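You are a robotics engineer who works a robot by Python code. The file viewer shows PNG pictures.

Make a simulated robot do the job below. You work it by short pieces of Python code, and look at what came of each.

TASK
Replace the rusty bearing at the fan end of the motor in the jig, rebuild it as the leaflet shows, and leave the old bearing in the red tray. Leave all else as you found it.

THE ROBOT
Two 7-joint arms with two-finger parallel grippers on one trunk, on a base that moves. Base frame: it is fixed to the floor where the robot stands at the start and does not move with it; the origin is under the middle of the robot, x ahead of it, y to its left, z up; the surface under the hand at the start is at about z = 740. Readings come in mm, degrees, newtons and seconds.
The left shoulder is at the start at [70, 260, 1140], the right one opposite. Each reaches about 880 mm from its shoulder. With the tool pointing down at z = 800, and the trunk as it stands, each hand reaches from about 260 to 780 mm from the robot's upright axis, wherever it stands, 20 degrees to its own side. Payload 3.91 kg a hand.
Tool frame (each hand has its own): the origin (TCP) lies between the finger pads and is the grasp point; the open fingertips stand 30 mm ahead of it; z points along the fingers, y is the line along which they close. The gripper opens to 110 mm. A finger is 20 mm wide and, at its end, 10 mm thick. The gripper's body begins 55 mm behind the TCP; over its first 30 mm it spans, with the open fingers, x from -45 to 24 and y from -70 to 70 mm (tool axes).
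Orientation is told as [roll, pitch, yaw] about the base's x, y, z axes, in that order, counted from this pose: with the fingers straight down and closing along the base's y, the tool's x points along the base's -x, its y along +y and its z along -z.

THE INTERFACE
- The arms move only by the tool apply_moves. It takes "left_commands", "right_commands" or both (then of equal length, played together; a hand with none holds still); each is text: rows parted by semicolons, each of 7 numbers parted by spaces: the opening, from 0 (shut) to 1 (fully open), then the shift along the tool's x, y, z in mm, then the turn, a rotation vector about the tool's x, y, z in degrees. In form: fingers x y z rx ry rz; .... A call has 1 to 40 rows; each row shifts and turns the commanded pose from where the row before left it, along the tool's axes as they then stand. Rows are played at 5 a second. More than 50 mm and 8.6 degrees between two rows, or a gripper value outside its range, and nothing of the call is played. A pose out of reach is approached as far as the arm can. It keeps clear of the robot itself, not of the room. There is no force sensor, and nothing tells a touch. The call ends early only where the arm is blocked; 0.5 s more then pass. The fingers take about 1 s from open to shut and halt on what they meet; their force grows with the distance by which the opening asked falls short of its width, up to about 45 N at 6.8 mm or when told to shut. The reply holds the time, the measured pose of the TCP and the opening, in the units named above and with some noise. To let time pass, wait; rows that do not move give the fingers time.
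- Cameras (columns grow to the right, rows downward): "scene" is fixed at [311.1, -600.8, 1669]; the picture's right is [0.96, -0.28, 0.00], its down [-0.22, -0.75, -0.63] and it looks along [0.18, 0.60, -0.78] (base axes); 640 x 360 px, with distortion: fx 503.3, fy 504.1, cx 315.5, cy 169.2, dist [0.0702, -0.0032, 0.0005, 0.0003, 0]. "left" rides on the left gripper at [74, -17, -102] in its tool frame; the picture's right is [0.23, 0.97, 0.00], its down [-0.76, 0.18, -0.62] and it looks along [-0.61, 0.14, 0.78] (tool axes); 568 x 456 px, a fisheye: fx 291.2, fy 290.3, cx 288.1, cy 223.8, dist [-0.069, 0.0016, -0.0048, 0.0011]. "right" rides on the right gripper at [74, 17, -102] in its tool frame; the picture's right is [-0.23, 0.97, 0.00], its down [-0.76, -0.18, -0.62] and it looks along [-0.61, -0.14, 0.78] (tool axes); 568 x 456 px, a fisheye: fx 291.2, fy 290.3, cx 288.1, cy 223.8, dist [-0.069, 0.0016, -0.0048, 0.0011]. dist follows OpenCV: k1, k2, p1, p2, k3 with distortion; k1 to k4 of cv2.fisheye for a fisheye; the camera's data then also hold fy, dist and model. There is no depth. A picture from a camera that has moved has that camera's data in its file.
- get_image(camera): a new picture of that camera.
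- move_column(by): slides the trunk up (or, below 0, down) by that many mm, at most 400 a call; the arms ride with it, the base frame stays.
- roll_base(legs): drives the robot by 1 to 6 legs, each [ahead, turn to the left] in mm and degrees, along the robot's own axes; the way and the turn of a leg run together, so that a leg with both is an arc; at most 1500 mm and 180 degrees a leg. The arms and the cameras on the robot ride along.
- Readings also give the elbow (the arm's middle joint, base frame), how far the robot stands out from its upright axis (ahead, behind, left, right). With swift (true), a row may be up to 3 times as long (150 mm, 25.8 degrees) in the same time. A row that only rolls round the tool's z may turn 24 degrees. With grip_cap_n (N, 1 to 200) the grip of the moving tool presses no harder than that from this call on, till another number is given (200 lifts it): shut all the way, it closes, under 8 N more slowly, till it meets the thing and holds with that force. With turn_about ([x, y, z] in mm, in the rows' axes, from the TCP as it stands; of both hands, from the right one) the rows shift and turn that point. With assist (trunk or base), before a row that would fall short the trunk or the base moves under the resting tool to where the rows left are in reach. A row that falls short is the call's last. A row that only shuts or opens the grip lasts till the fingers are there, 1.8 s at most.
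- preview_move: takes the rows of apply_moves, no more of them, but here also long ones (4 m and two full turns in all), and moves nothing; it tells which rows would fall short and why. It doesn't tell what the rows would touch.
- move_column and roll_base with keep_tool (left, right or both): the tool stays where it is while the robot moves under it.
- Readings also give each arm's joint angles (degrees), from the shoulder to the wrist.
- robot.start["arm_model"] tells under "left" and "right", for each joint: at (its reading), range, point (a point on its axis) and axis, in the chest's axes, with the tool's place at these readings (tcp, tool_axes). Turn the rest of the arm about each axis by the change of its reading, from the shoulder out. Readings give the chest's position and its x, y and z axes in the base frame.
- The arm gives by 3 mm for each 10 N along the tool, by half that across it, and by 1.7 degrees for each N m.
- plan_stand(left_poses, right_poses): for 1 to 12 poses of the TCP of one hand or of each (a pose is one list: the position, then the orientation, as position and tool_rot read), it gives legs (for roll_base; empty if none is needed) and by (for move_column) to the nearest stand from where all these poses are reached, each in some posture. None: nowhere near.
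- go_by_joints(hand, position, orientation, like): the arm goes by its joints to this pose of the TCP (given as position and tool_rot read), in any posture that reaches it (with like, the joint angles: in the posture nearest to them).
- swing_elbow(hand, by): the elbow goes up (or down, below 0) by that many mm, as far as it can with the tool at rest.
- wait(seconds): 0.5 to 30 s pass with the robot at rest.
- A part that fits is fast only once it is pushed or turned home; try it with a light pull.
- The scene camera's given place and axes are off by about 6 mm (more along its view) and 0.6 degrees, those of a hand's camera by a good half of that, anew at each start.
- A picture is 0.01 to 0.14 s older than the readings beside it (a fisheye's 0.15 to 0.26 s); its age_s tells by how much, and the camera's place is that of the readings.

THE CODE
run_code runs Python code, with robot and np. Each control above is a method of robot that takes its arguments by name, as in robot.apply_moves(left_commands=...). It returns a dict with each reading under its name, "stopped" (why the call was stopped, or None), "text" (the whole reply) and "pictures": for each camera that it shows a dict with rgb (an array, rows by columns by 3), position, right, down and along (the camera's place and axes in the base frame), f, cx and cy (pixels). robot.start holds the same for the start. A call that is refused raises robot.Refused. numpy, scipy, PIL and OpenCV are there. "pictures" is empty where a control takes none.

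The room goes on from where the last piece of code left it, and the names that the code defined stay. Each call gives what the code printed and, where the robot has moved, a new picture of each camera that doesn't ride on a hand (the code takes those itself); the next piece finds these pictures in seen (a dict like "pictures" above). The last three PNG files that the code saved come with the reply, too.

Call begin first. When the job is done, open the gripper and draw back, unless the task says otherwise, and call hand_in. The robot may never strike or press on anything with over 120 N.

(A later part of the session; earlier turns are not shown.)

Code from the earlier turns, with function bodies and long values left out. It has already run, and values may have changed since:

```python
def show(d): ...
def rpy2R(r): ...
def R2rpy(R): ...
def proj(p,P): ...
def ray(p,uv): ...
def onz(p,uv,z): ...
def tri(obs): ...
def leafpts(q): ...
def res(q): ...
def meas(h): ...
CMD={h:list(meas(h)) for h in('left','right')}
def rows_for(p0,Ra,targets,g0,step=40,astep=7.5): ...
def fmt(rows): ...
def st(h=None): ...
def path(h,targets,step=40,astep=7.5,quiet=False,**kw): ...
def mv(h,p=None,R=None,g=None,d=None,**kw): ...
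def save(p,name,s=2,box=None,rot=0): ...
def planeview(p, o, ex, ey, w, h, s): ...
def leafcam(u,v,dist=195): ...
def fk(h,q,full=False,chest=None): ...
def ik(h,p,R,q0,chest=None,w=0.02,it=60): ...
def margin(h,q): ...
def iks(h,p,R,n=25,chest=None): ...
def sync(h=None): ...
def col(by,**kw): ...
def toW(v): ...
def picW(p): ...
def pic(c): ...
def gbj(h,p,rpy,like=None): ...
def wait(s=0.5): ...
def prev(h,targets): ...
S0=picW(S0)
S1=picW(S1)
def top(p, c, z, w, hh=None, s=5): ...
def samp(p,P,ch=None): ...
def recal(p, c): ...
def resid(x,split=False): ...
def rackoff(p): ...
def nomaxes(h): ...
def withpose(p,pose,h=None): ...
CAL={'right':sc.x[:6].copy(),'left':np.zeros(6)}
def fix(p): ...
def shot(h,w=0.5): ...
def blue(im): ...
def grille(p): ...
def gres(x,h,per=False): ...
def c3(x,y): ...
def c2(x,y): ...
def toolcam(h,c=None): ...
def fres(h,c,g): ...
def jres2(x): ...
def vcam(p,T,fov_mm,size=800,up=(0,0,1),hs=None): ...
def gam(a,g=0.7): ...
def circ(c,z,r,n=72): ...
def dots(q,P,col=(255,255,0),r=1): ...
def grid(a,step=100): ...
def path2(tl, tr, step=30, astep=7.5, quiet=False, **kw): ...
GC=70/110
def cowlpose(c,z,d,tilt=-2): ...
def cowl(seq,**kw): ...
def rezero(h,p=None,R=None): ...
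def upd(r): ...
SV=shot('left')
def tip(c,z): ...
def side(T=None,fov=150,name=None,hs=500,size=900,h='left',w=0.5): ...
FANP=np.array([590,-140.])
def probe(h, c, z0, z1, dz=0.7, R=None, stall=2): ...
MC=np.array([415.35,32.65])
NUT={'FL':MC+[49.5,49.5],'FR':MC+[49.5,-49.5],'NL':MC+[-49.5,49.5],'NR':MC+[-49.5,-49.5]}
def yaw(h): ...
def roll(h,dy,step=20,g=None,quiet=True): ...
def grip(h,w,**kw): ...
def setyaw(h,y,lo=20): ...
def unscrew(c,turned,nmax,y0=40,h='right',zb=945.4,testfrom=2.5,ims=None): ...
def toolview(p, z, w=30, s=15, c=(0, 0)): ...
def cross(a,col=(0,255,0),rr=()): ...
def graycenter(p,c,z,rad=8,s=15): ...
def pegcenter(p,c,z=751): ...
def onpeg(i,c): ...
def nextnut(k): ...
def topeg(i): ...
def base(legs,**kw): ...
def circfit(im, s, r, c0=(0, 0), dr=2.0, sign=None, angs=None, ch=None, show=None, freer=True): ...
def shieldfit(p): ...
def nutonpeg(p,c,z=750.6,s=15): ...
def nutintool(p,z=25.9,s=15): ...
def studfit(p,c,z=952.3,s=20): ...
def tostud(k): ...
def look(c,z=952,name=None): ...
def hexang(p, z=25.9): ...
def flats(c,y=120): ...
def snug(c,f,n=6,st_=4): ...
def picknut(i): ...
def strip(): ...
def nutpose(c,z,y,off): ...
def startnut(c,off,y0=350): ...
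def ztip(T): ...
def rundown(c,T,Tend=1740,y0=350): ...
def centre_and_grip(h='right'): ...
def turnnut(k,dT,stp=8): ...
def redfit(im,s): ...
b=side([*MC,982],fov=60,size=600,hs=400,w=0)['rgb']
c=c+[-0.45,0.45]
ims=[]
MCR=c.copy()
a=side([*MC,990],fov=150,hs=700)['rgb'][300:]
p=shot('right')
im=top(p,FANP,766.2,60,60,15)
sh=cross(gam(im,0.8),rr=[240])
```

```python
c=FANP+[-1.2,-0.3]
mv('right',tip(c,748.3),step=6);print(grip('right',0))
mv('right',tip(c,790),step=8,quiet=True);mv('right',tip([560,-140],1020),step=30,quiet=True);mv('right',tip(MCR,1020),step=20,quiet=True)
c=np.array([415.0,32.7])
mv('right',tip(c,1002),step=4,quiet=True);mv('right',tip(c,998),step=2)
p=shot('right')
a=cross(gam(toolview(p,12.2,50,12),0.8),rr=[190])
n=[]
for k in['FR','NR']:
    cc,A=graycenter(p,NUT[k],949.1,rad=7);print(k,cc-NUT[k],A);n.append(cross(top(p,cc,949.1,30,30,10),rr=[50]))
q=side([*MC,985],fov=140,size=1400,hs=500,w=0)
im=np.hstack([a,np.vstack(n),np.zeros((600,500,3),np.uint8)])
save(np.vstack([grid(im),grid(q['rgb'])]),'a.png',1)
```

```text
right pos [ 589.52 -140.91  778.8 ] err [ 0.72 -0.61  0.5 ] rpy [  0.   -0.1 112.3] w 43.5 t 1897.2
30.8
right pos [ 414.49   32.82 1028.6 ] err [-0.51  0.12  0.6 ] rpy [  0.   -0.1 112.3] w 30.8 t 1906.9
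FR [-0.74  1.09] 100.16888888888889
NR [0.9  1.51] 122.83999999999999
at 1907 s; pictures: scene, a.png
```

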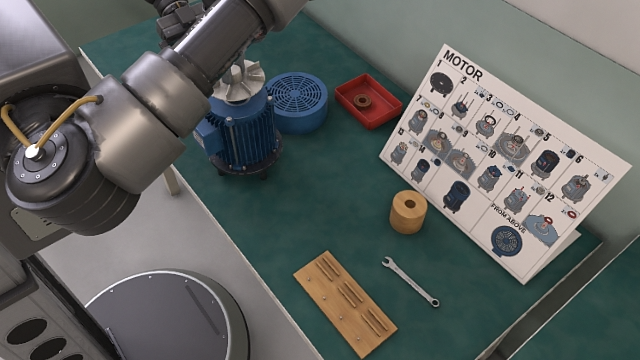

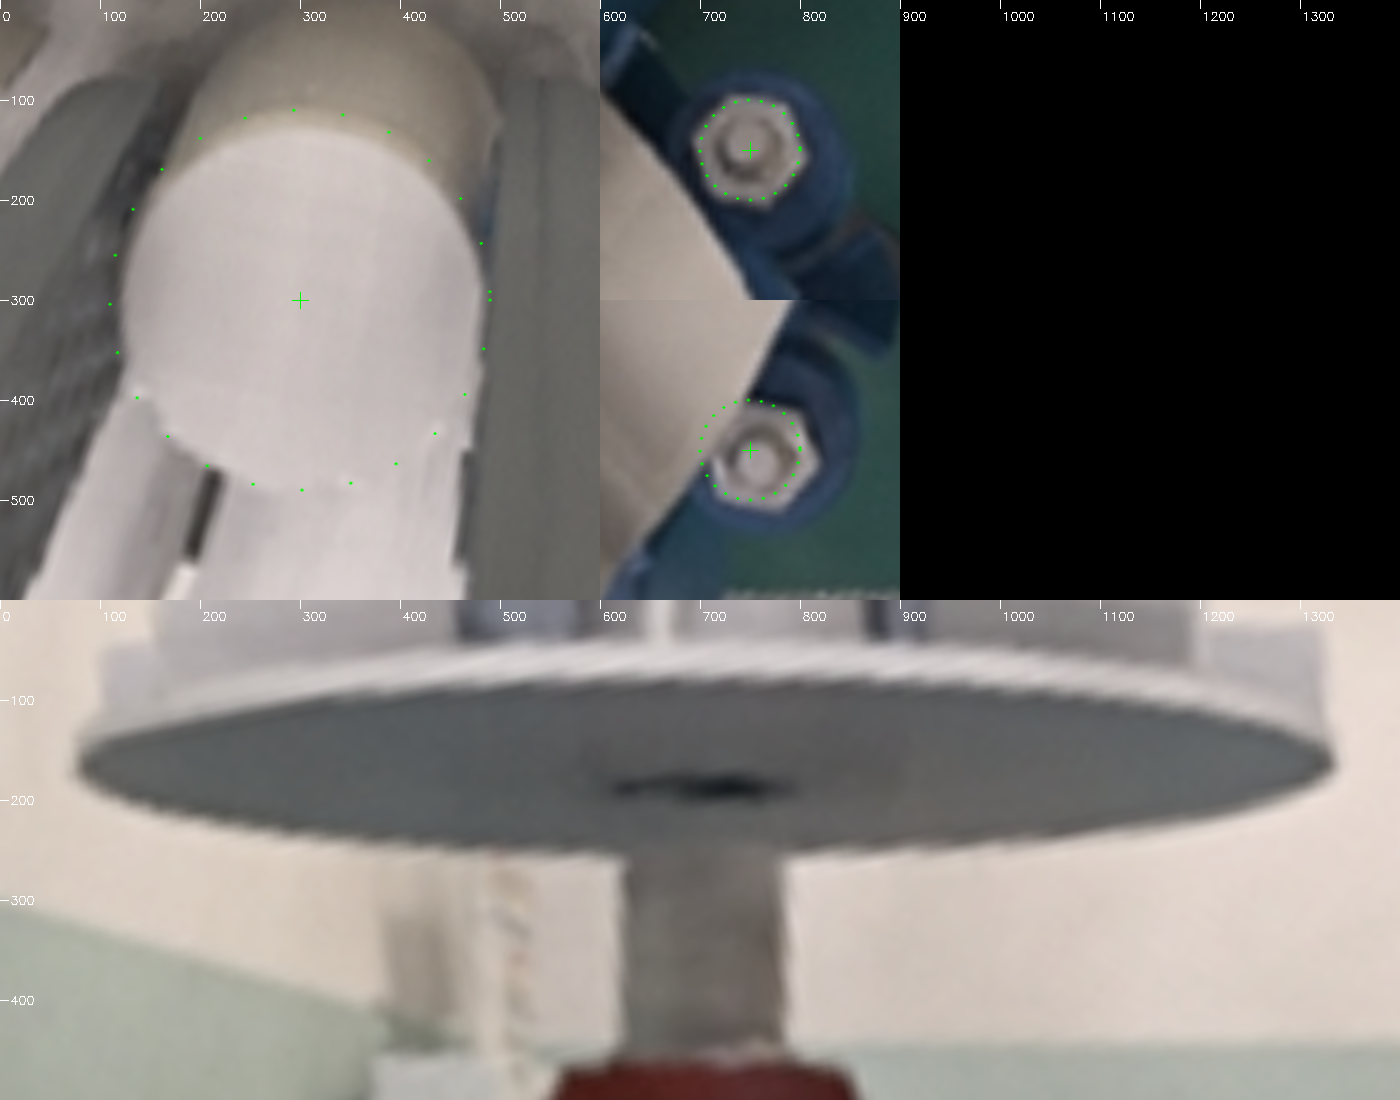

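```python
c=np.array([415.15,33.05])
for z in [995,993,991,989,986,982,978,976,974,972,970]:
    mv('right',tip(c,z),step=2);wait(0.5)
    if meas('right')[0][2]-CMD['right'][0][2]>3.2 and z>975: print('caught');break
q=side([*MC,965],fov=150,name='a.png',w=0)
```

```text
right pos [ 415.61   31.84 1025.9 ] err [ 0.46 -1.21  0.9 ] rpy [  0.   -0.1 112.3] w 30.8 t 1908.1
right pos [ 414.73   32.08 1022.8 ] err [-0.42 -0.97 -0.2 ] rpy [  0.   -0.1 112.3] w 30.8 t 1909.1
right pos [ 415.01   32.51 1022.5 ] err [-0.14 -0.54  1.5 ] rpy [  0.   -0.1 112.3] w 30.8 t 1910.0
right pos [ 415.29   31.32 1020.6 ] err [ 0.14 -1.73  1.6 ] rpy [  0.   -0.1 112.3] w 30.8 t 1911.0
right pos [ 415.6    33.46 1016.  ] err [0.45 0.41 0.  ] rpy [  0.   -0.1 112.3] w 30.8 t 1912.2
right pos [ 416.36   33.48 1012.2 ] err [1.21 0.43 0.2 ] rpy [  0.   -0.2 112.3] w 30.8 t 1913.4
right pos [ 415.21   34.36 1009.1 ] err [0.06 1.31 1.1 ] rpy [  0.   -0.1 112.3] w 30.8 t 1914.8
right pos [ 415.55   32.51 1006.5 ] err [ 0.4  -0.54  0.5 ] rpy [  0.   -0.2 112.3] w 30.8 t 1915.9
right pos [ 414.64   32.12 1004.4 ] err [-0.51 -0.93  0.4 ] rpy [  0.   -0.2 112.3] w 30.8 t 1917.0
right pos [ 415.4    32.14 1003.2 ] err [ 0.25 -0.91  1.2 ] rpy [ -0.1  -0.1 112.3] w 30.8 t 1918.2
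right pos [ 414.95   33.71 1003.2 ] err [-0.2   0.66  3.2 ] rpy [ -0.3  -0.1 112.1] w 30.8 t 1919.4
at 1920 s; pictures: scene, a.png
```

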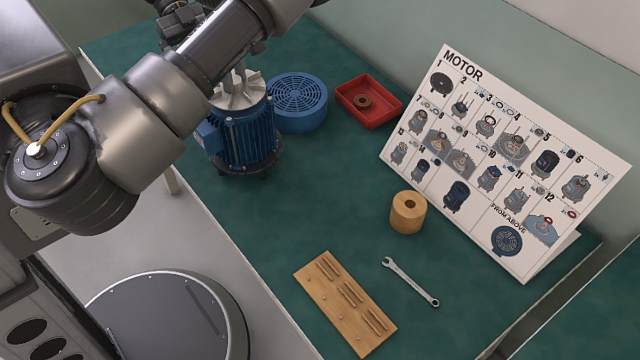

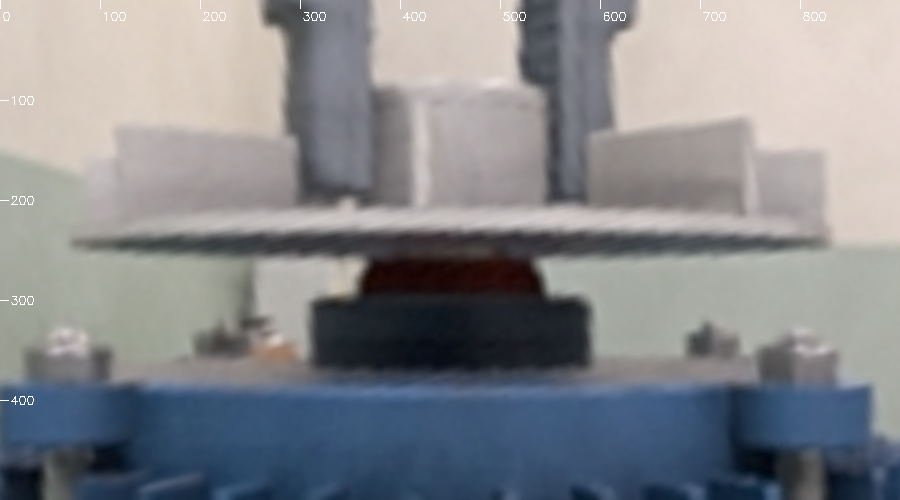

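```python
mv('right',tip(c,967));wait(0.5);st('right')
mv('right',tip(c,973.2),step=3,quiet=True);wait(0.5);grip('right',44);mv('right',tip(c,1020),step=10,quiet=True)
q=side([*MC,960],fov=190,size=1000,hs=600)
q0=vcam(SV,[*MC,960],190,1000,hs=600)
save(np.vstack([grid(gam(q0['rgb'],0.8))[80:480],grid(q['rgb'])[80:480]]),'a.png',1)
mv('right',[480,-60,1070],[0,0,90],g=1,quiet=True);rezero('right')
mv('left',[430,230,1040],[0,-30,-90],quiet=True);mv('left',[500,300,1060],[0,0,-90],quiet=True);rezero('left')
mv('right',[600,60,960],quiet=True);mv('right',[604,80,900],step=20,quiet=True);mv('right',[604,80,896],step=2)
p=shot('right');save(grid(cross(top(p,[604,91],804,190,190,4),rr=[326])),'b.png',1);st('right')
```

```text
right pos [ 414.65   33.51 1003.1 ] err [-0.5   0.46  6.1 ] rpy [ -0.3  -0.1 112.1] w 30.8 t 1920.4
right [ 414.78   33.57 1003.1 ] [ -0.3  -0.1 112.1] w 30.8 j [107.4, -5.3, -106.0, 105.1, -68.4, 11.9, 88.4] t 1920.9
right [ 480.35  -59.72 1070.3 ] [ 0.  -0.3 89.9] w 110.1 j [115.6, 8.9, -107.5, 104.5, -70.5, 21.0, 95.8] t 1926.4
left [ 499.71  300.23 1062.5 ] [ -0.   -0.1 -89.8] w 110.1 j [122.0, 37.6, -123.5, 110.3, -69.4, 19.0, 68.6] t 1929.9
NOTE: ['right hand out of reach, approached as far as the arm can: row 2 (row 2: joint 2 at its end (1 is at the shoulder); short by 7.0 mm and 0.0 degrees)']
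right pos [600.71  67.72 932.2 ] err [ -3.29 -12.28  36.2 ] rpy [-0.2  0.1 89.9] w 110.1 t 1933.3
right [600.53  67.25 932.3 ] [-0.2  0.1 89.8] w 110.1 j [97.5, -23.5, -134.6, 43.5, -58.1, 37.8, 75.7] t 1933.8
at 1934 s; pictures: scene, a.png, b.png
```

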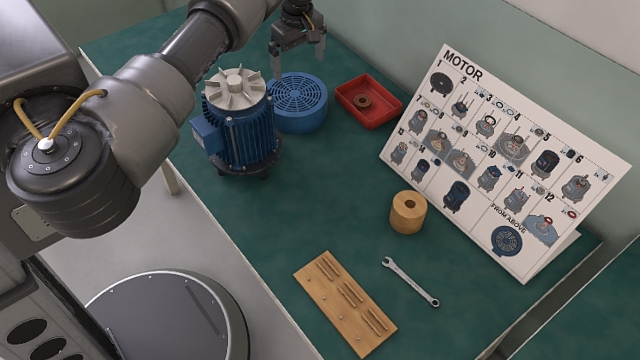

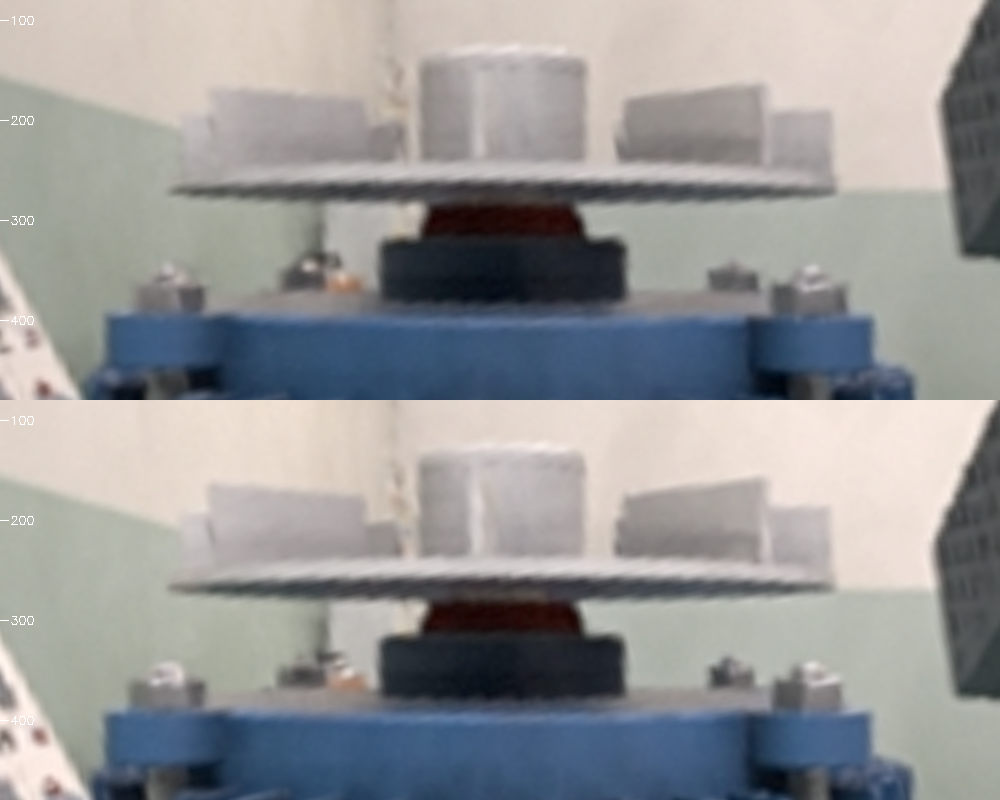

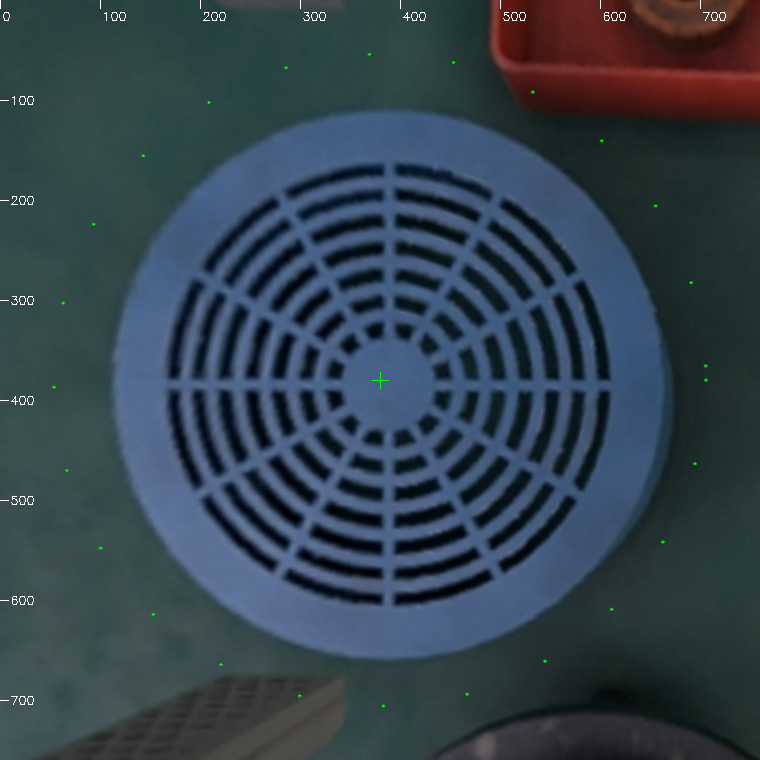

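```python
sync('right');mv('right',[580,0,950],[0,0,90],step=20,quiet=True);rezero('right',[585,-5,945],[0,0,90])
mv('right',[595,20,910],step=10,quiet=True);mv('right',[595,20,906],step=2)
def cowlfit(p,c,z):
    im=top(p,c,z,60,60,8);sh=cross(gam(im,0.8));cc,r=circfit(im,8,13,dr=3,sign=-1,show=sh,ch=lambda f:f[...,2]);return np.array([c[0]-cc[1],c[1]-cc[0]]),r,cross(top(p,[c[0]-cc[1],c[1]-cc[0]],z,180,180,4),rr=[326])
cr,r,a=cowlfit(shot('right'),[603,91],803.7);print(cr,r)
mv('right',[600,-40,900],quiet=True,g=GC)
mv('left',[600,170,1000],quiet=True);mv('left',[600,160,910],step=20,quiet=True);mv('left',[600,160,906],step=2)
cl,r,b=cowlfit(shot('left'),[603,91],803.7);print(cl,r)
save(np.hstack([a,b]),'a.png',1)
```

```text
right [585.46  -4.76 944.  ] [ 0.3 -0.3 90. ] w 110.1 j [100.2, -7.4, -121.0, 65.3, -63.9, 22.7, 75.5] t 1935.9
right pos [595.66  20.46 906.1 ] err [0.66 0.46 0.1 ] rpy [ 0.3 -0.2 90.1] w 110.1 t 1938.1
[604.1   90.98] 14.180780301927353
left pos [600.03 161.34 908.6 ] err [0.03 1.34 2.6 ] rpy [ -0.   -0.1 -89.8] w 110.1 t 1943.3
[602.46  91.21] 13.992590008621733
at 1944 s; pictures: scene, a.png
```

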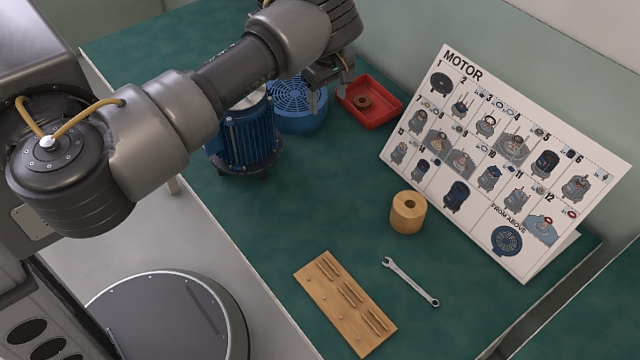

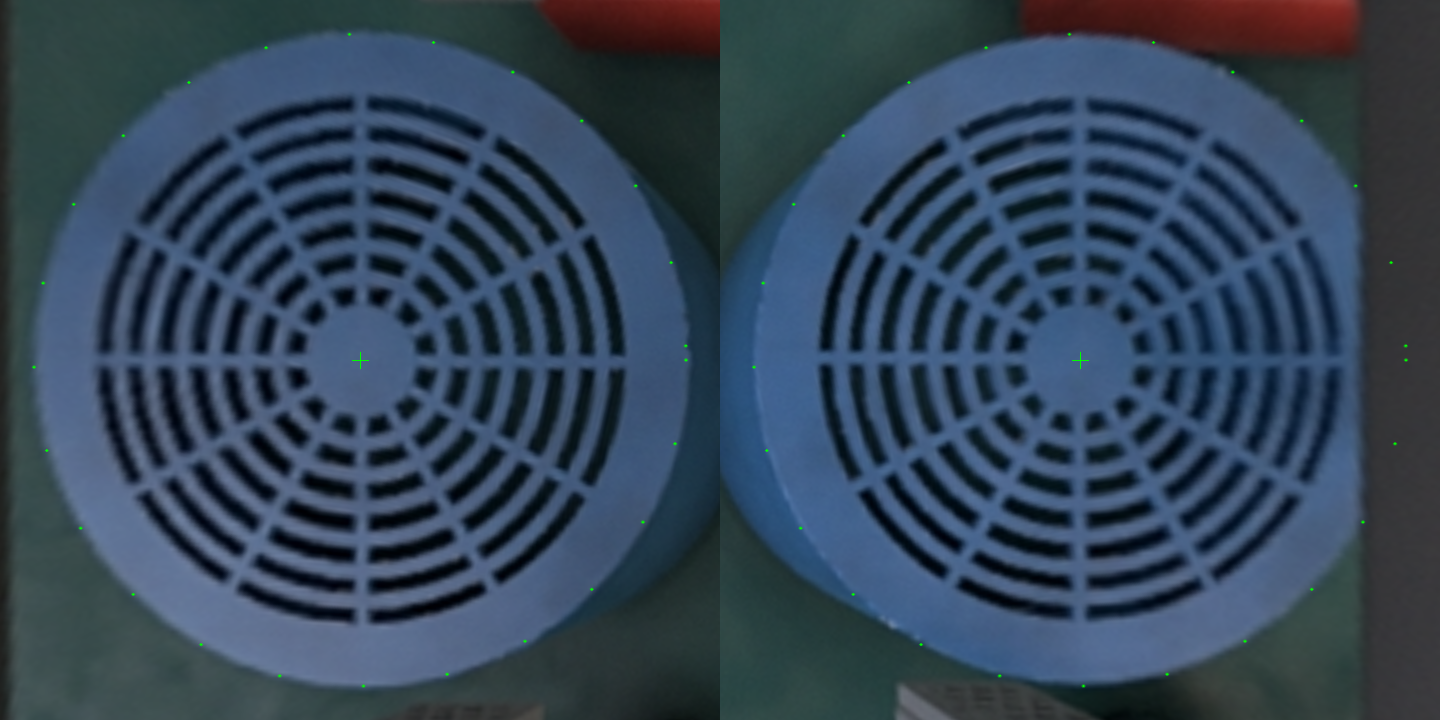

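```python
CP=np.array([603.3,91.0])
cowl([(CP,880,112)],step=20)
cowl([(CP,782,96),(CP,782,78.5),(CP,1060,78.5),(MC,1060,78.5),(MC,970,78.5)],preview=True,step=100)
cowl([(CP,782,94)],step=15)
for d in [87,84,81,78.5]:
    print(d);cowl([(CP,782,d)],step=3);
st()
pr=shot('right');pl=shot('left')
save(np.hstack([pr['rgb'],pl['rgb']]),'a.png',1.5,rot=180)
```

```text
left pos [604.36 204.05 881.1 ] err [1.06 1.05 1.1 ] rpy [ -0.   -1.8 -90. ] w 69.9
right pos [601.06 -21.04 881.1 ] err [-2.24 -0.04  1.1 ] rpy [ 0.1 -1.9 90. ] w 70.0
every row is in reach
left pos [602.92 183.86 782.1 ] err [-0.38 -1.14  0.1 ] rpy [ -0.   -1.8 -90. ] w 69.9
right pos [603.44  -1.44 782.4 ] err [0.14 1.56 0.4 ] rpy [ 0.  -1.9 90. ] w 70.0
87
left pos [604.24 178.5  781.6 ] err [ 0.94  0.5  -0.4 ] rpy [ -0.   -1.8 -90. ] w 69.9
right pos [603.96   3.94 781.3 ] err [ 0.66 -0.06 -0.7 ] rpy [ 0.  -1.9 90. ] w 70.0
84
left pos [603.68 175.17 782.  ] err [0.38 0.17 0.  ] rpy [ -0.   -1.7 -89.9] w 69.9
right pos [602.61   7.6  782.2 ] err [-0.69  0.6   0.2 ] rpy [-0.1 -1.9 89.8] w 70.0
81
left pos [603.66 174.86 782.1 ] err [0.36 2.86 0.1 ] rpy [  0.   -1.2 -89.8] w 70.0
right pos [602.85   7.93 782.3 ] err [-0.45 -2.07  0.3 ] rpy [ 0.  -1.6 90. ] w 70.4
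78.5
left pos [603.02 175.97 781.2 ] err [-0.28  6.47 -0.8 ] rpy [ -0.   -0.8 -89.9] w 70.0
right pos [603.76   7.79 781.8 ] err [ 0.46 -4.71 -0.2 ] rpy [-0.  -1.2 89.8] w 70.1
left [603.02 175.97 781.2 ] [ -0.   -0.8 -89.9] w 70.0 j [83.1, 9.1, -125.7, 60.7, -53.4, 11.3, 57.3] t 1950.1
right [603.76   7.79 781.8 ] [-0.  -1.2 89.8] w 70.1 j [77.0, -18.9, -131.9, 29.1, -57.3, 25.3, 60.7] t 1950.1
at 1951 s; pictures: scene, a.png
```

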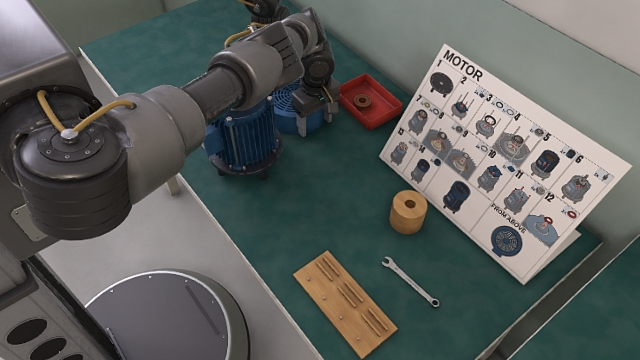

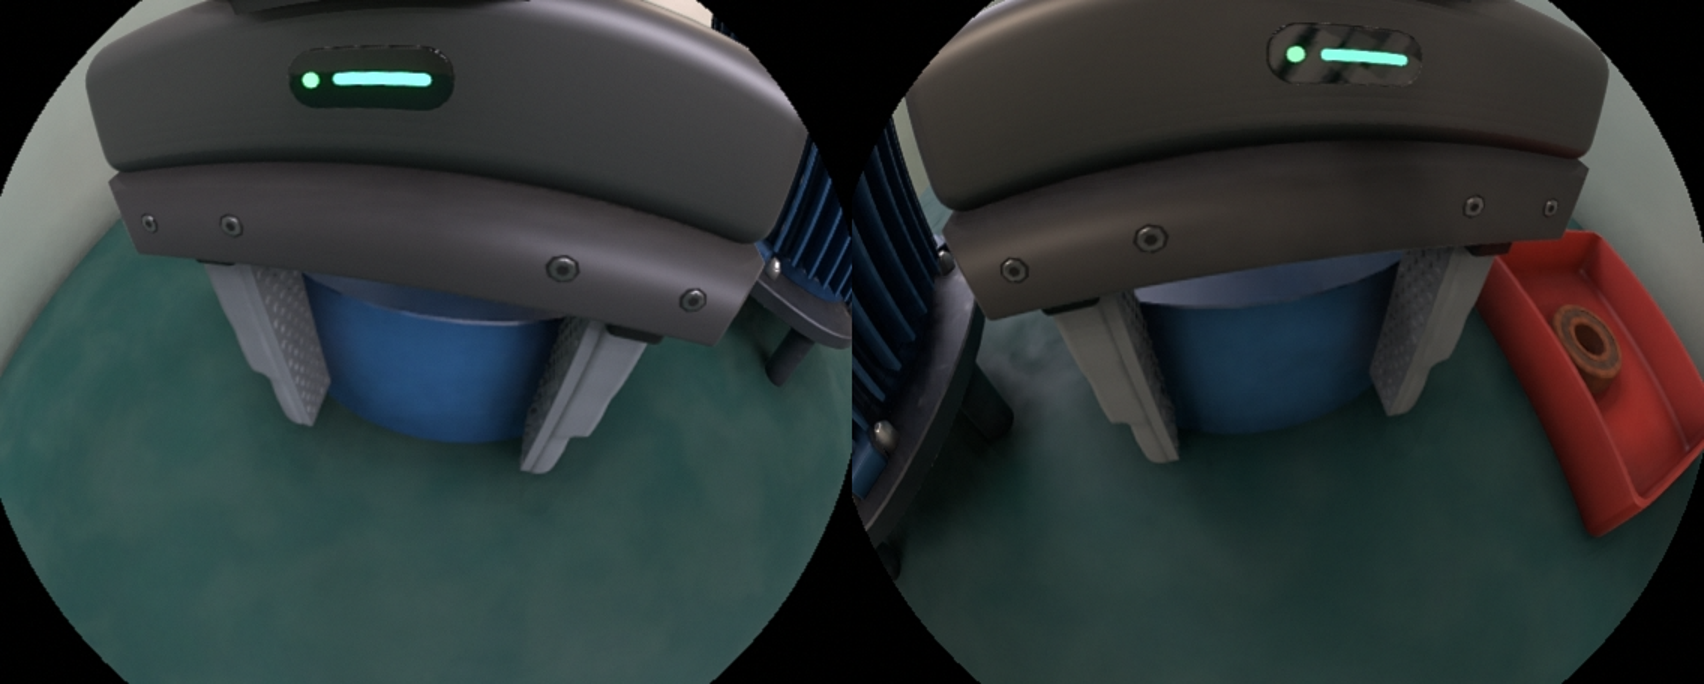

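```python
cowl([(CP,795,78.5)],step=4)
cowl([(CP+[0,-10],850,78.5),(CP+[-5,-20],1070,78.5)],step=14)
cc=np.array([415.2,33.0])
cowl([(cc,1070,78.5)],step=14);cowl([(cc,1050,78.5)],step=5)
def rimcheck(zr):
    ims=[]
    for h,ks in(('left',['FL','NL']),('right',['FR','NR'])):
        p=shot(h);q=recal(withpose(p,meas(h)),CAL[h])
        ims.append(p['rgb'][::-1,::-1][170:400,130:440])
    save(np.hstack(ims),'a.png',3)
rimcheck(0)
```

```text
left pos [603.72 174.73 793.2 ] err [ 0.42  5.23 -1.8 ] rpy [ -0.   -0.7 -89.8] w 70.1
right pos [604.58   7.14 794.3 ] err [ 1.28 -5.36 -0.7 ] rpy [-0.1 -1.  89.9] w 70.3
left pos [ 599.46  155.01 1068.5 ] err [ 1.16  5.51 -1.5 ] rpy [ -0.1  -0.7 -89.8] w 70.2
right pos [ 599.31  -12.71 1068.1 ] err [ 1.01 -5.21 -1.9 ] rpy [-0.2 -0.8 89.8] w 70.4
left pos [ 415.57  117.04 1067.7 ] err [ 0.37  5.54 -2.3 ] rpy [  0.1  -0.8 -89.7] w 70.2
right pos [ 415.8   -50.51 1069.9 ] err [ 0.6  -5.01 -0.1 ] rpy [-0.3 -0.7 90. ] w 70.7
left pos [ 415.49  116.85 1049.3 ] err [ 0.29  5.35 -0.7 ] rpy [ -0.1  -0.8 -89.8] w 70.3
right pos [ 414.31  -49.39 1049.4 ] err [-0.89 -3.89 -0.6 ] rpy [-0.2 -0.7 89.8] w 70.7
at 1962 s; pictures: scene, a.png
```

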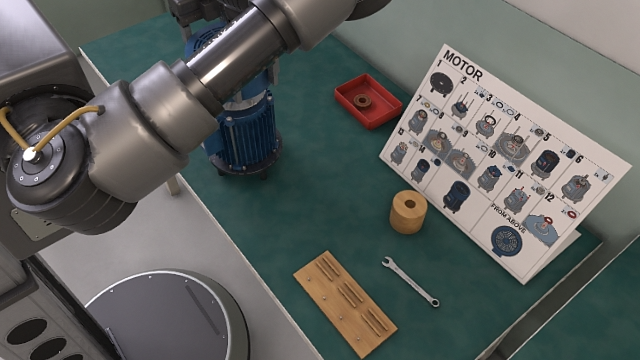

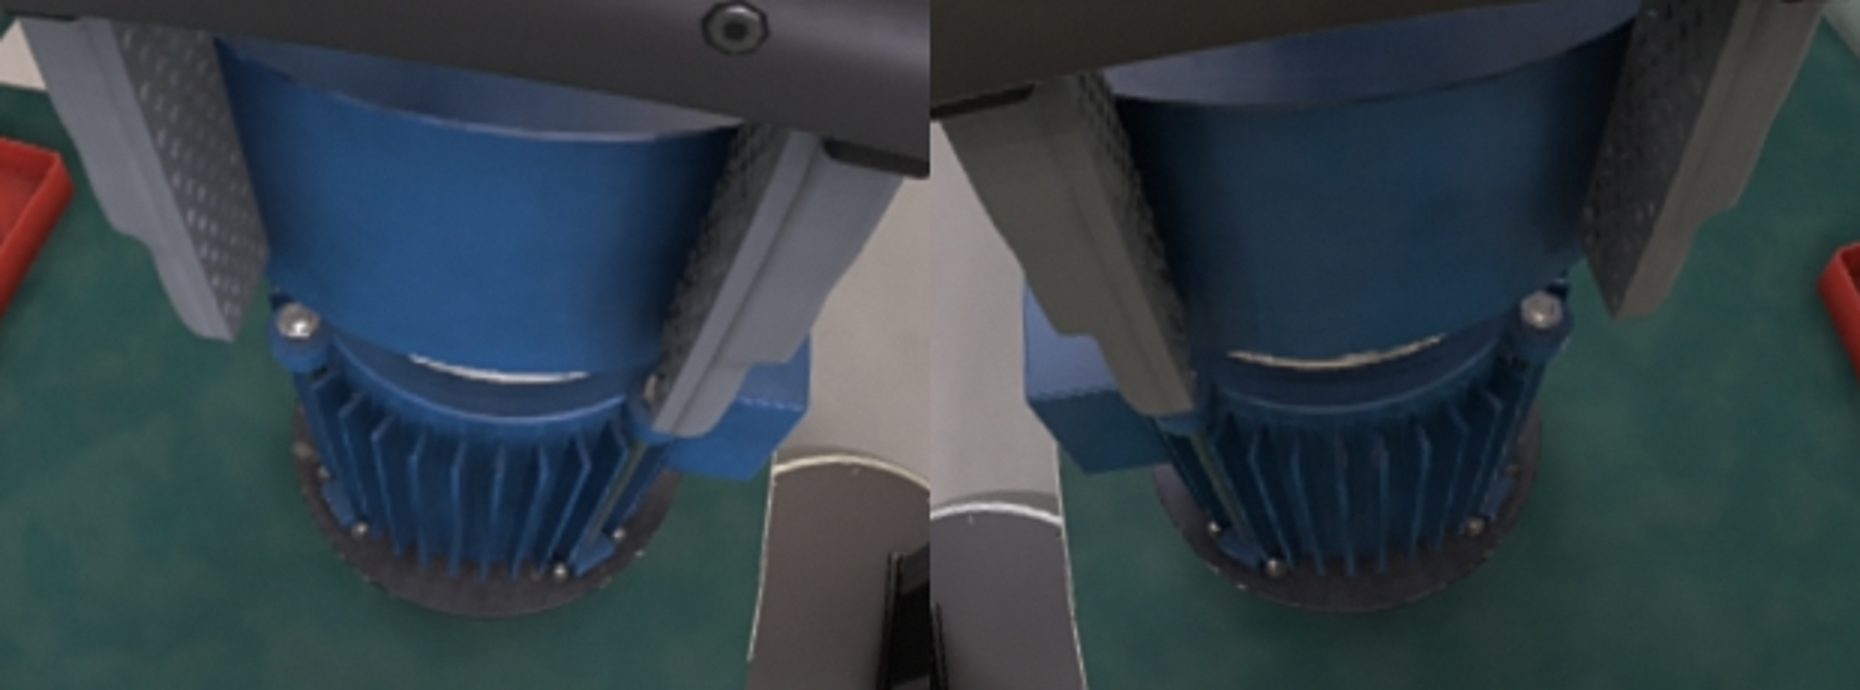

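```python
def zerr(): return [round(meas(h)[0][2]-CMD[h][0][2],1) for h in('left','right')]
for z in [1030,1010,998,992,990,988,986,984,982,980,978]:
    cowl([(cc,z,78.5)],step=3,quiet=True);wait(0.5);e=zerr()
    print(z,e,meas('left')[0],meas('right')[0])
    if max(e)>2.8: print('held up');break
rimcheck(0)
```

```text
1030 [np.float64(-2.3), np.float64(-0.9)] [ 415.26  115.98 1027.7 ] [ 415.93  -49.92 1029.1 ]
1010 [np.float64(-2.6), np.float64(-0.9)] [ 415.74  115.57 1007.4 ] [ 415.62  -50.98 1009.1 ]
998 [np.float64(-2.2), np.float64(-1.4)] [416.4  116.71 995.8 ] [414.65 -49.09 996.6 ]
992 [np.float64(-2.8), np.float64(-0.5)] [414.05 116.46 989.2 ] [415.21 -50.39 991.5 ]
990 [np.float64(-1.5), np.float64(-2.1)] [414.99 117.48 988.5 ] [414.87 -50.15 987.9 ]
988 [np.float64(-2.7), np.float64(-1.4)] [416.35 116.84 985.3 ] [415.13 -50.03 986.6 ]
986 [np.float64(-2.5), np.float64(-1.8)] [414.77 118.   983.5 ] [415.47 -49.74 984.2 ]
984 [np.float64(-2.2), np.float64(-1.0)] [413.99 117.66 981.8 ] [414.45 -49.87 983.  ]
982 [np.float64(-2.4), np.float64(-2.3)] [414.29 116.79 979.6 ] [415.02 -50.31 979.7 ]
980 [np.float64(-2.4), np.float64(-2.7)] [415.83 116.61 977.6 ] [417.17 -49.77 977.3 ]
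978 [np.float64(-1.5), np.float64(-0.7)] [415.96 116.67 976.5 ] [414.   -50.99 977.3 ]
at 1979 s; pictures: scene, a.png
```

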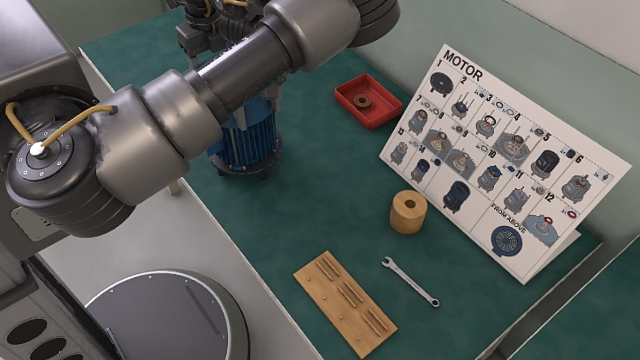

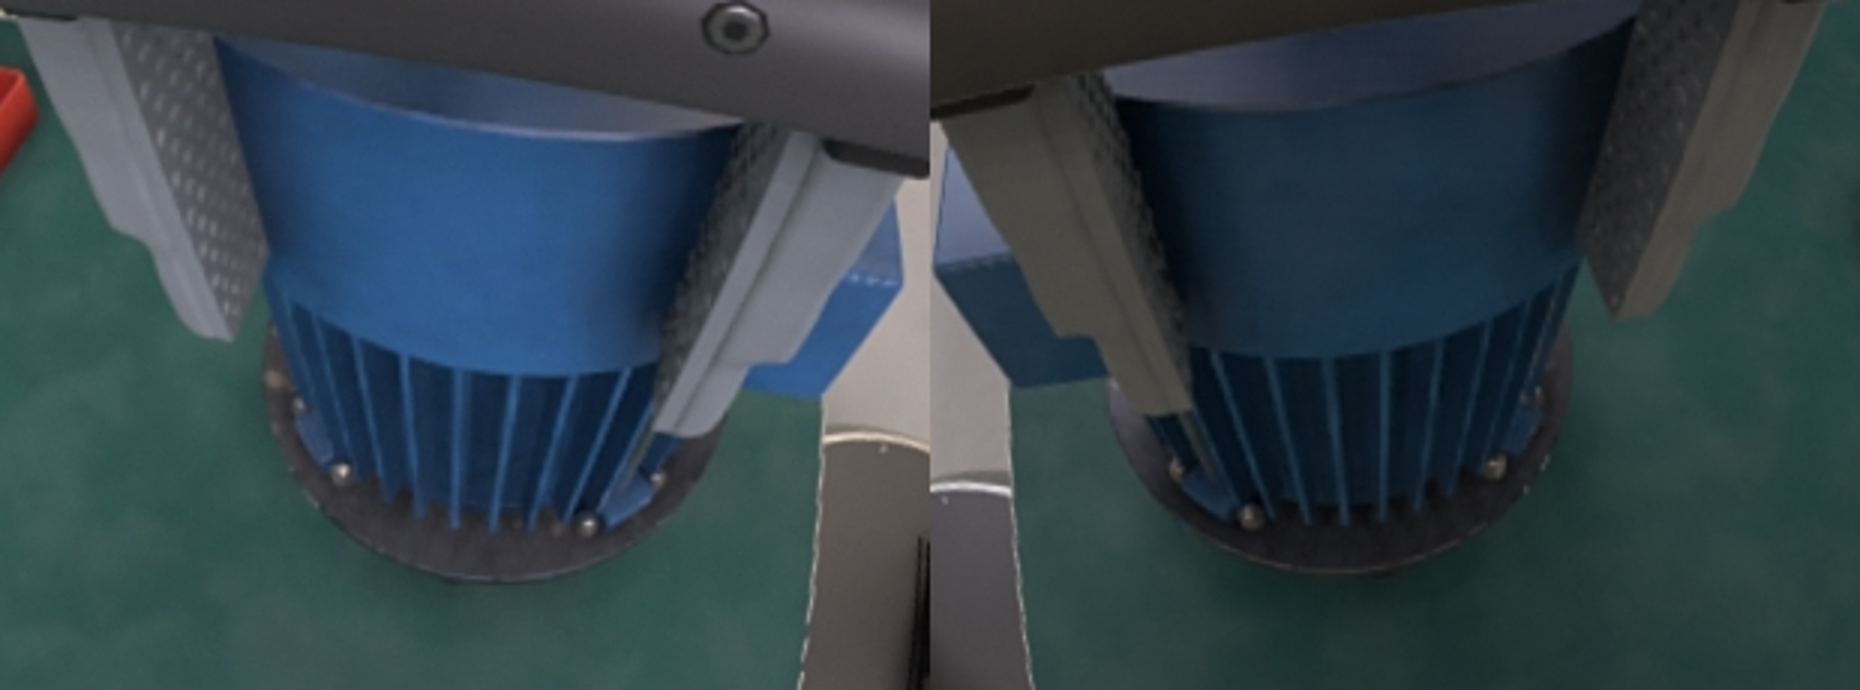

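```python
for z in [976,974,972,970]:
    cowl([(cc,z,78.5)],step=3,quiet=True);wait(0.5);e=zerr()
    print(z,e,meas('left')[0],meas('right')[0])
rimcheck(0)
```

```text
976 [np.float64(0.4), np.float64(1.3)] [415.87 116.71 976.4 ] [414.04 -50.89 977.3 ]
974 [np.float64(0.8), np.float64(2.4)] [415.05 116.81 974.8 ] [415.41 -49.61 976.4 ]
972 [np.float64(2.0), np.float64(2.9)] [414.86 116.35 974.  ] [415.47 -49.74 974.9 ]
970 [np.float64(2.6), np.float64(3.2)] [414.81 117.02 972.6 ] [414.22 -49.89 973.2 ]
at 1984 s; pictures: scene, a.png
```

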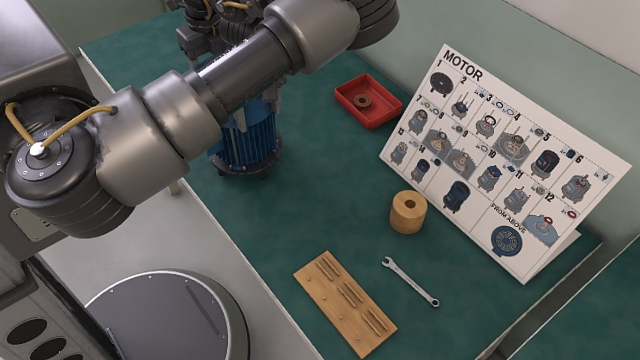

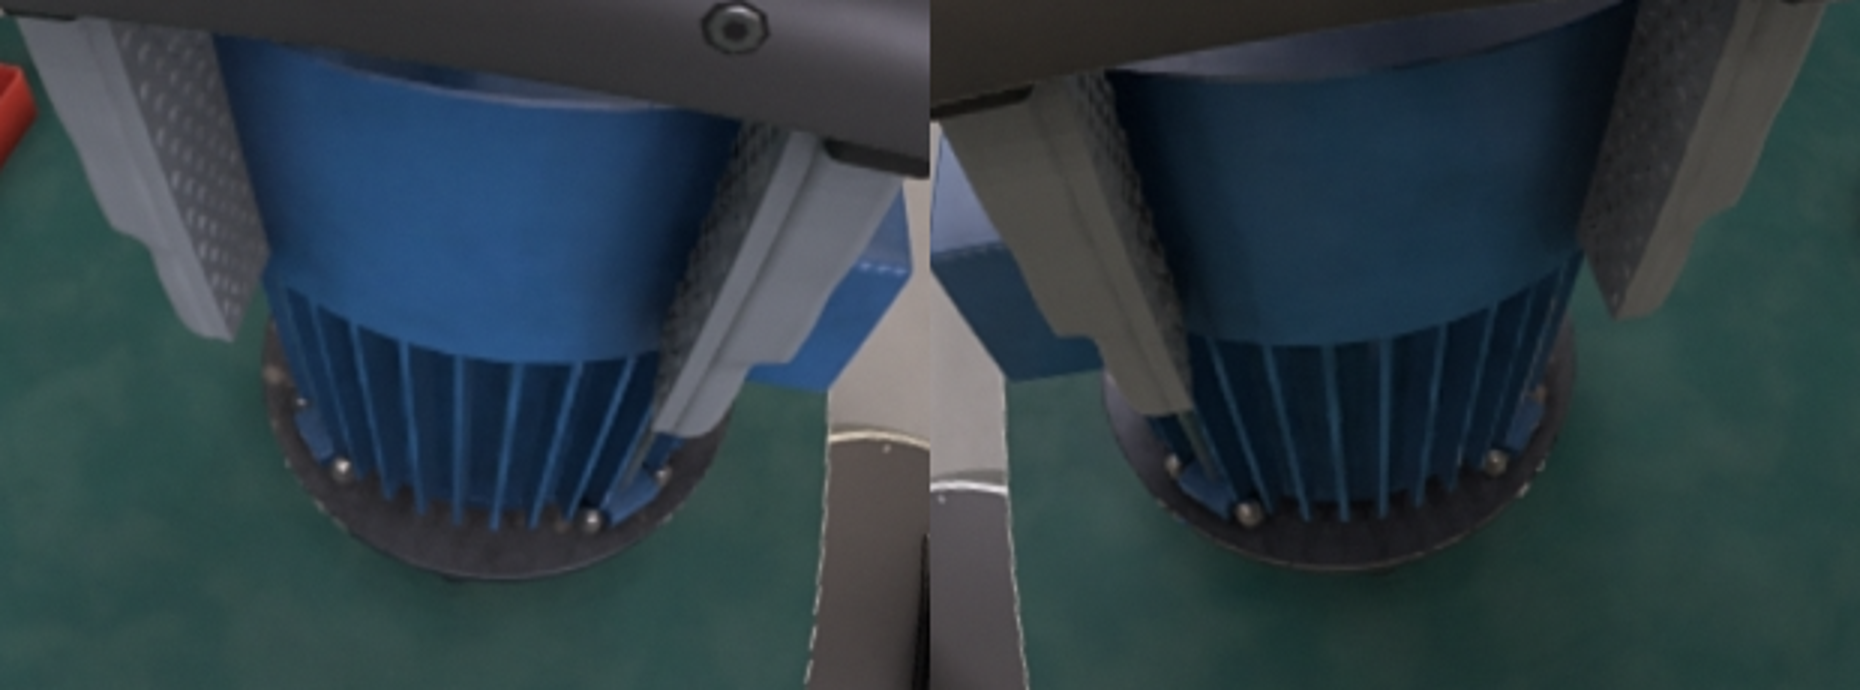

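```python
cowl([(cc,973,78.5)],quiet=True);cowl([(cc,973,86)],step=2,quiet=True);cowl([(cc,975,110)],step=8,quiet=True);cowl([(cc,1000,190,-30)],step=20,quiet=True)
mv('left',g=1,quiet=True);mv('right',g=1,quiet=True)
rezero('left',[416,236,1000],[0,-30,-90]);rezero('right',[416,-170,1000],[0,-30,90])
mv('right',[416,-120,905],[0,-65,90]);mv('left',[416,186,905],[0,-65,-90])
M0=np.array([415.7,33.0])
def sidecmp():
    ims=[]
    for h in('right','left'):
        p=shot(h);q=vcam(p,[*M0,880],260,700);q['rgb']=gam(q['rgb'])
        dots(q,circ(M0,930,82));dots(q,circ(M0,920,82),(255,0,0));dots(q,circ(M0,790,88),(0,255,0));ims.append(q['rgb'])
    save(np.hstack(ims),'a.png',1)
sidecmp()
```

```text
left [417.23 235.33 999.1 ] [ -0.1 -30.3 -90.1] w 110.0 j [98.2, 58.3, -105.3, 127.4, -52.5, 9.6, 69.9] t 1991.5
right [ 416.09 -170.12 1000.4 ] [ -0.3 -30.1  90. ] w 110.1 j [96.5, 49.0, -103.8, 129.4, -50.7, 2.8, 80.2] t 1992.4
right pos [ 416.08 -119.89  905.8 ] err [0.08 0.11 0.8 ] rpy [  0.  -65.   89.9] w 110.1 t 1993.9
left pos [414.8  186.82 905.6 ] err [-1.2   0.82  0.6 ] rpy [ -0.3 -65.2 -89.9] w 110.0 t 1995.7
at 1997 s; pictures: scene, a.png
```

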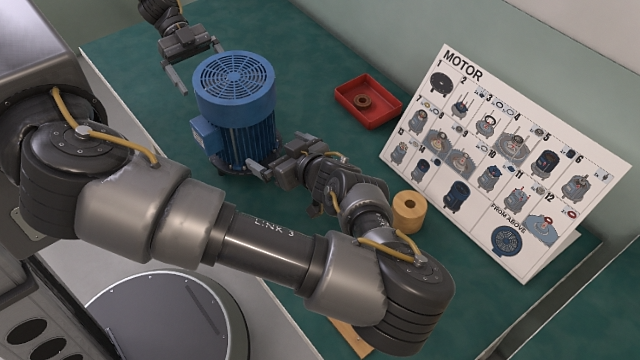

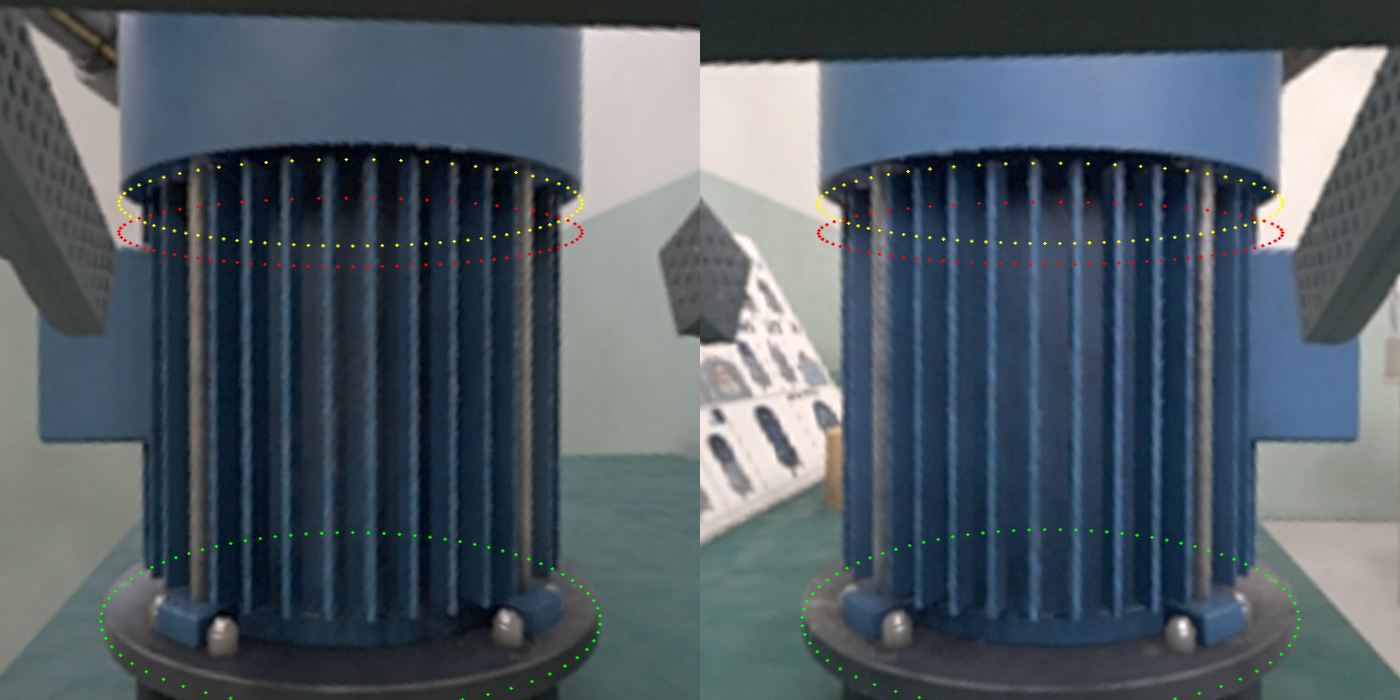

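```python
mv('right',[416,-170,1000],[0,-30,90],quiet=True);mv('right',tip([416,-100],1040),[0,0,90],g=0,quiet=True)
mv('left',[416,200,960],[0,-63,-90],quiet=True)
mv('right',tip(MC,1040),quiet=True);mv('right',tip(MC,1005),step=10,quiet=True)
a=side([*MC,965],fov=200,size=1000,hs=450)['rgb']
for z in [1000,998,996,994,992,990]:
    mv('right',tip(MC,z),step=2,quiet=True);wait(0.5);print(z,round(meas('right')[0][2]-30,1))
mv('right',tip(MC,1005),step=4,quiet=True)
b=side([*MC,965],fov=200,size=1000,hs=450)['rgb']
save(grid(np.vstack([a,b])),'a.png',1)
```

```text
1000 1002.9
998 999.6
996 999.5
994 999.5
992 999.5
990 999.5
at 2013 s; pictures: scene, a.png
```

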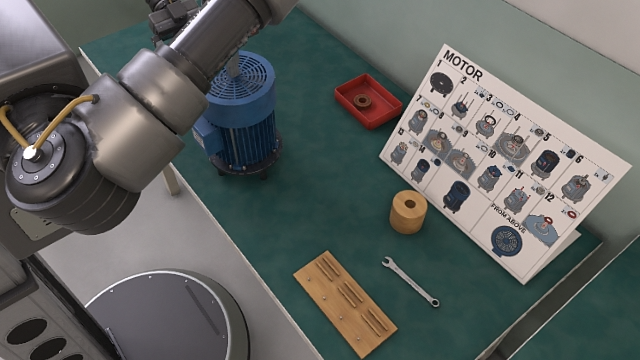

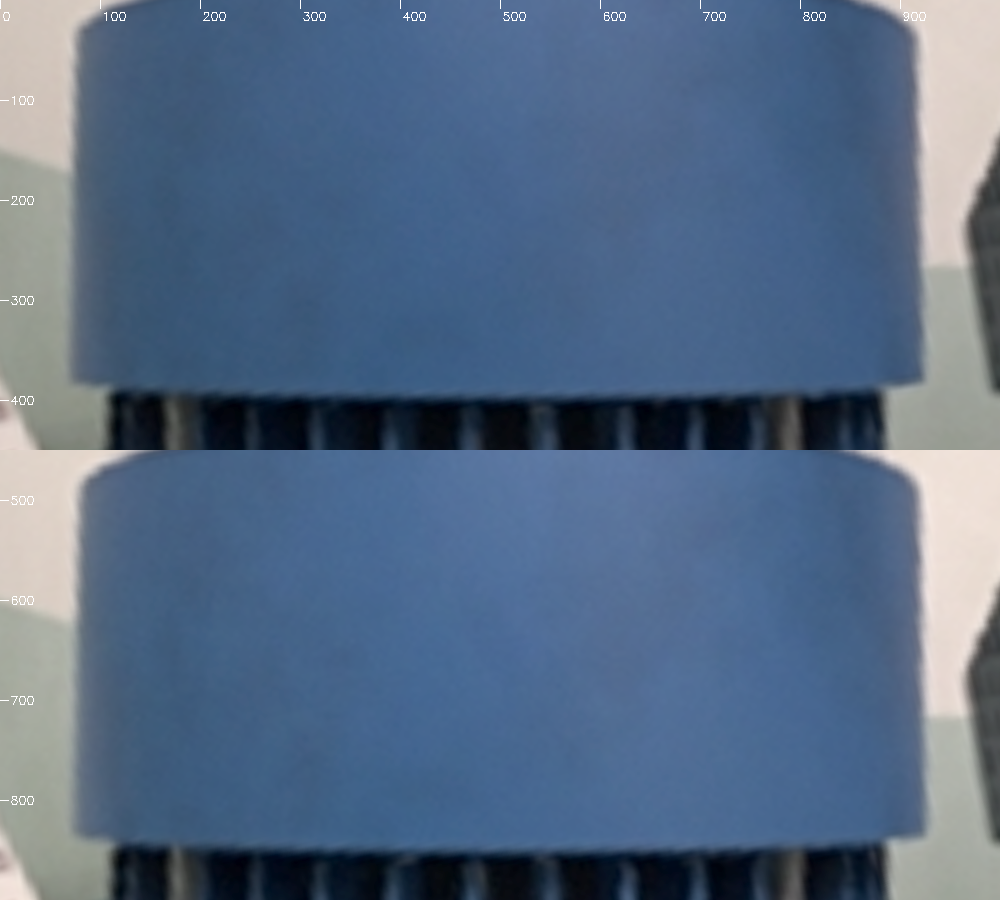

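```python
mv('right',tip(MC,1070),step=20,quiet=True,g=1)
mv('left',[430,260,1060],[0,-30,-90],quiet=True);mv('left',[470,360,1120],[0,-10,-90],quiet=True)
mv('right',[480,-200,1100],[0,-10,90],quiet=True);mv('right',[420,-520,1050],[0,-30,60],quiet=True)
wait(2);st()
E=pic('scene')
a=vcam(S1,[*MC,900],330,650)['rgb'];b=vcam(E,[*MC,900],330,650)['rgb']
save(np.hstack([a,b,np.clip(np.abs(a.astype(int)-b)*3,0,255).astype(np.uint8)]),'a.png',1)
save(np.vstack([S0['rgb'],E['rgb']]),'b.png',1.6)
```

```text
left [ 469.96  359.54 1120.  ] [ -0.1 -10.1 -90.2] w 110.0 j [129.3, 52.8, -119.3, 110.8, -76.1, 28.3, 56.4] t 2023.6
right [ 420.78 -520.66 1050.1 ] [ -0.1 -30.   59.8] w 109.9 j [119.3, 88.4, -110.1, 103.5, -75.9, 23.2, 50.5] t 2023.6
at 2024 s; pictures: scene, a.png, b.png
```

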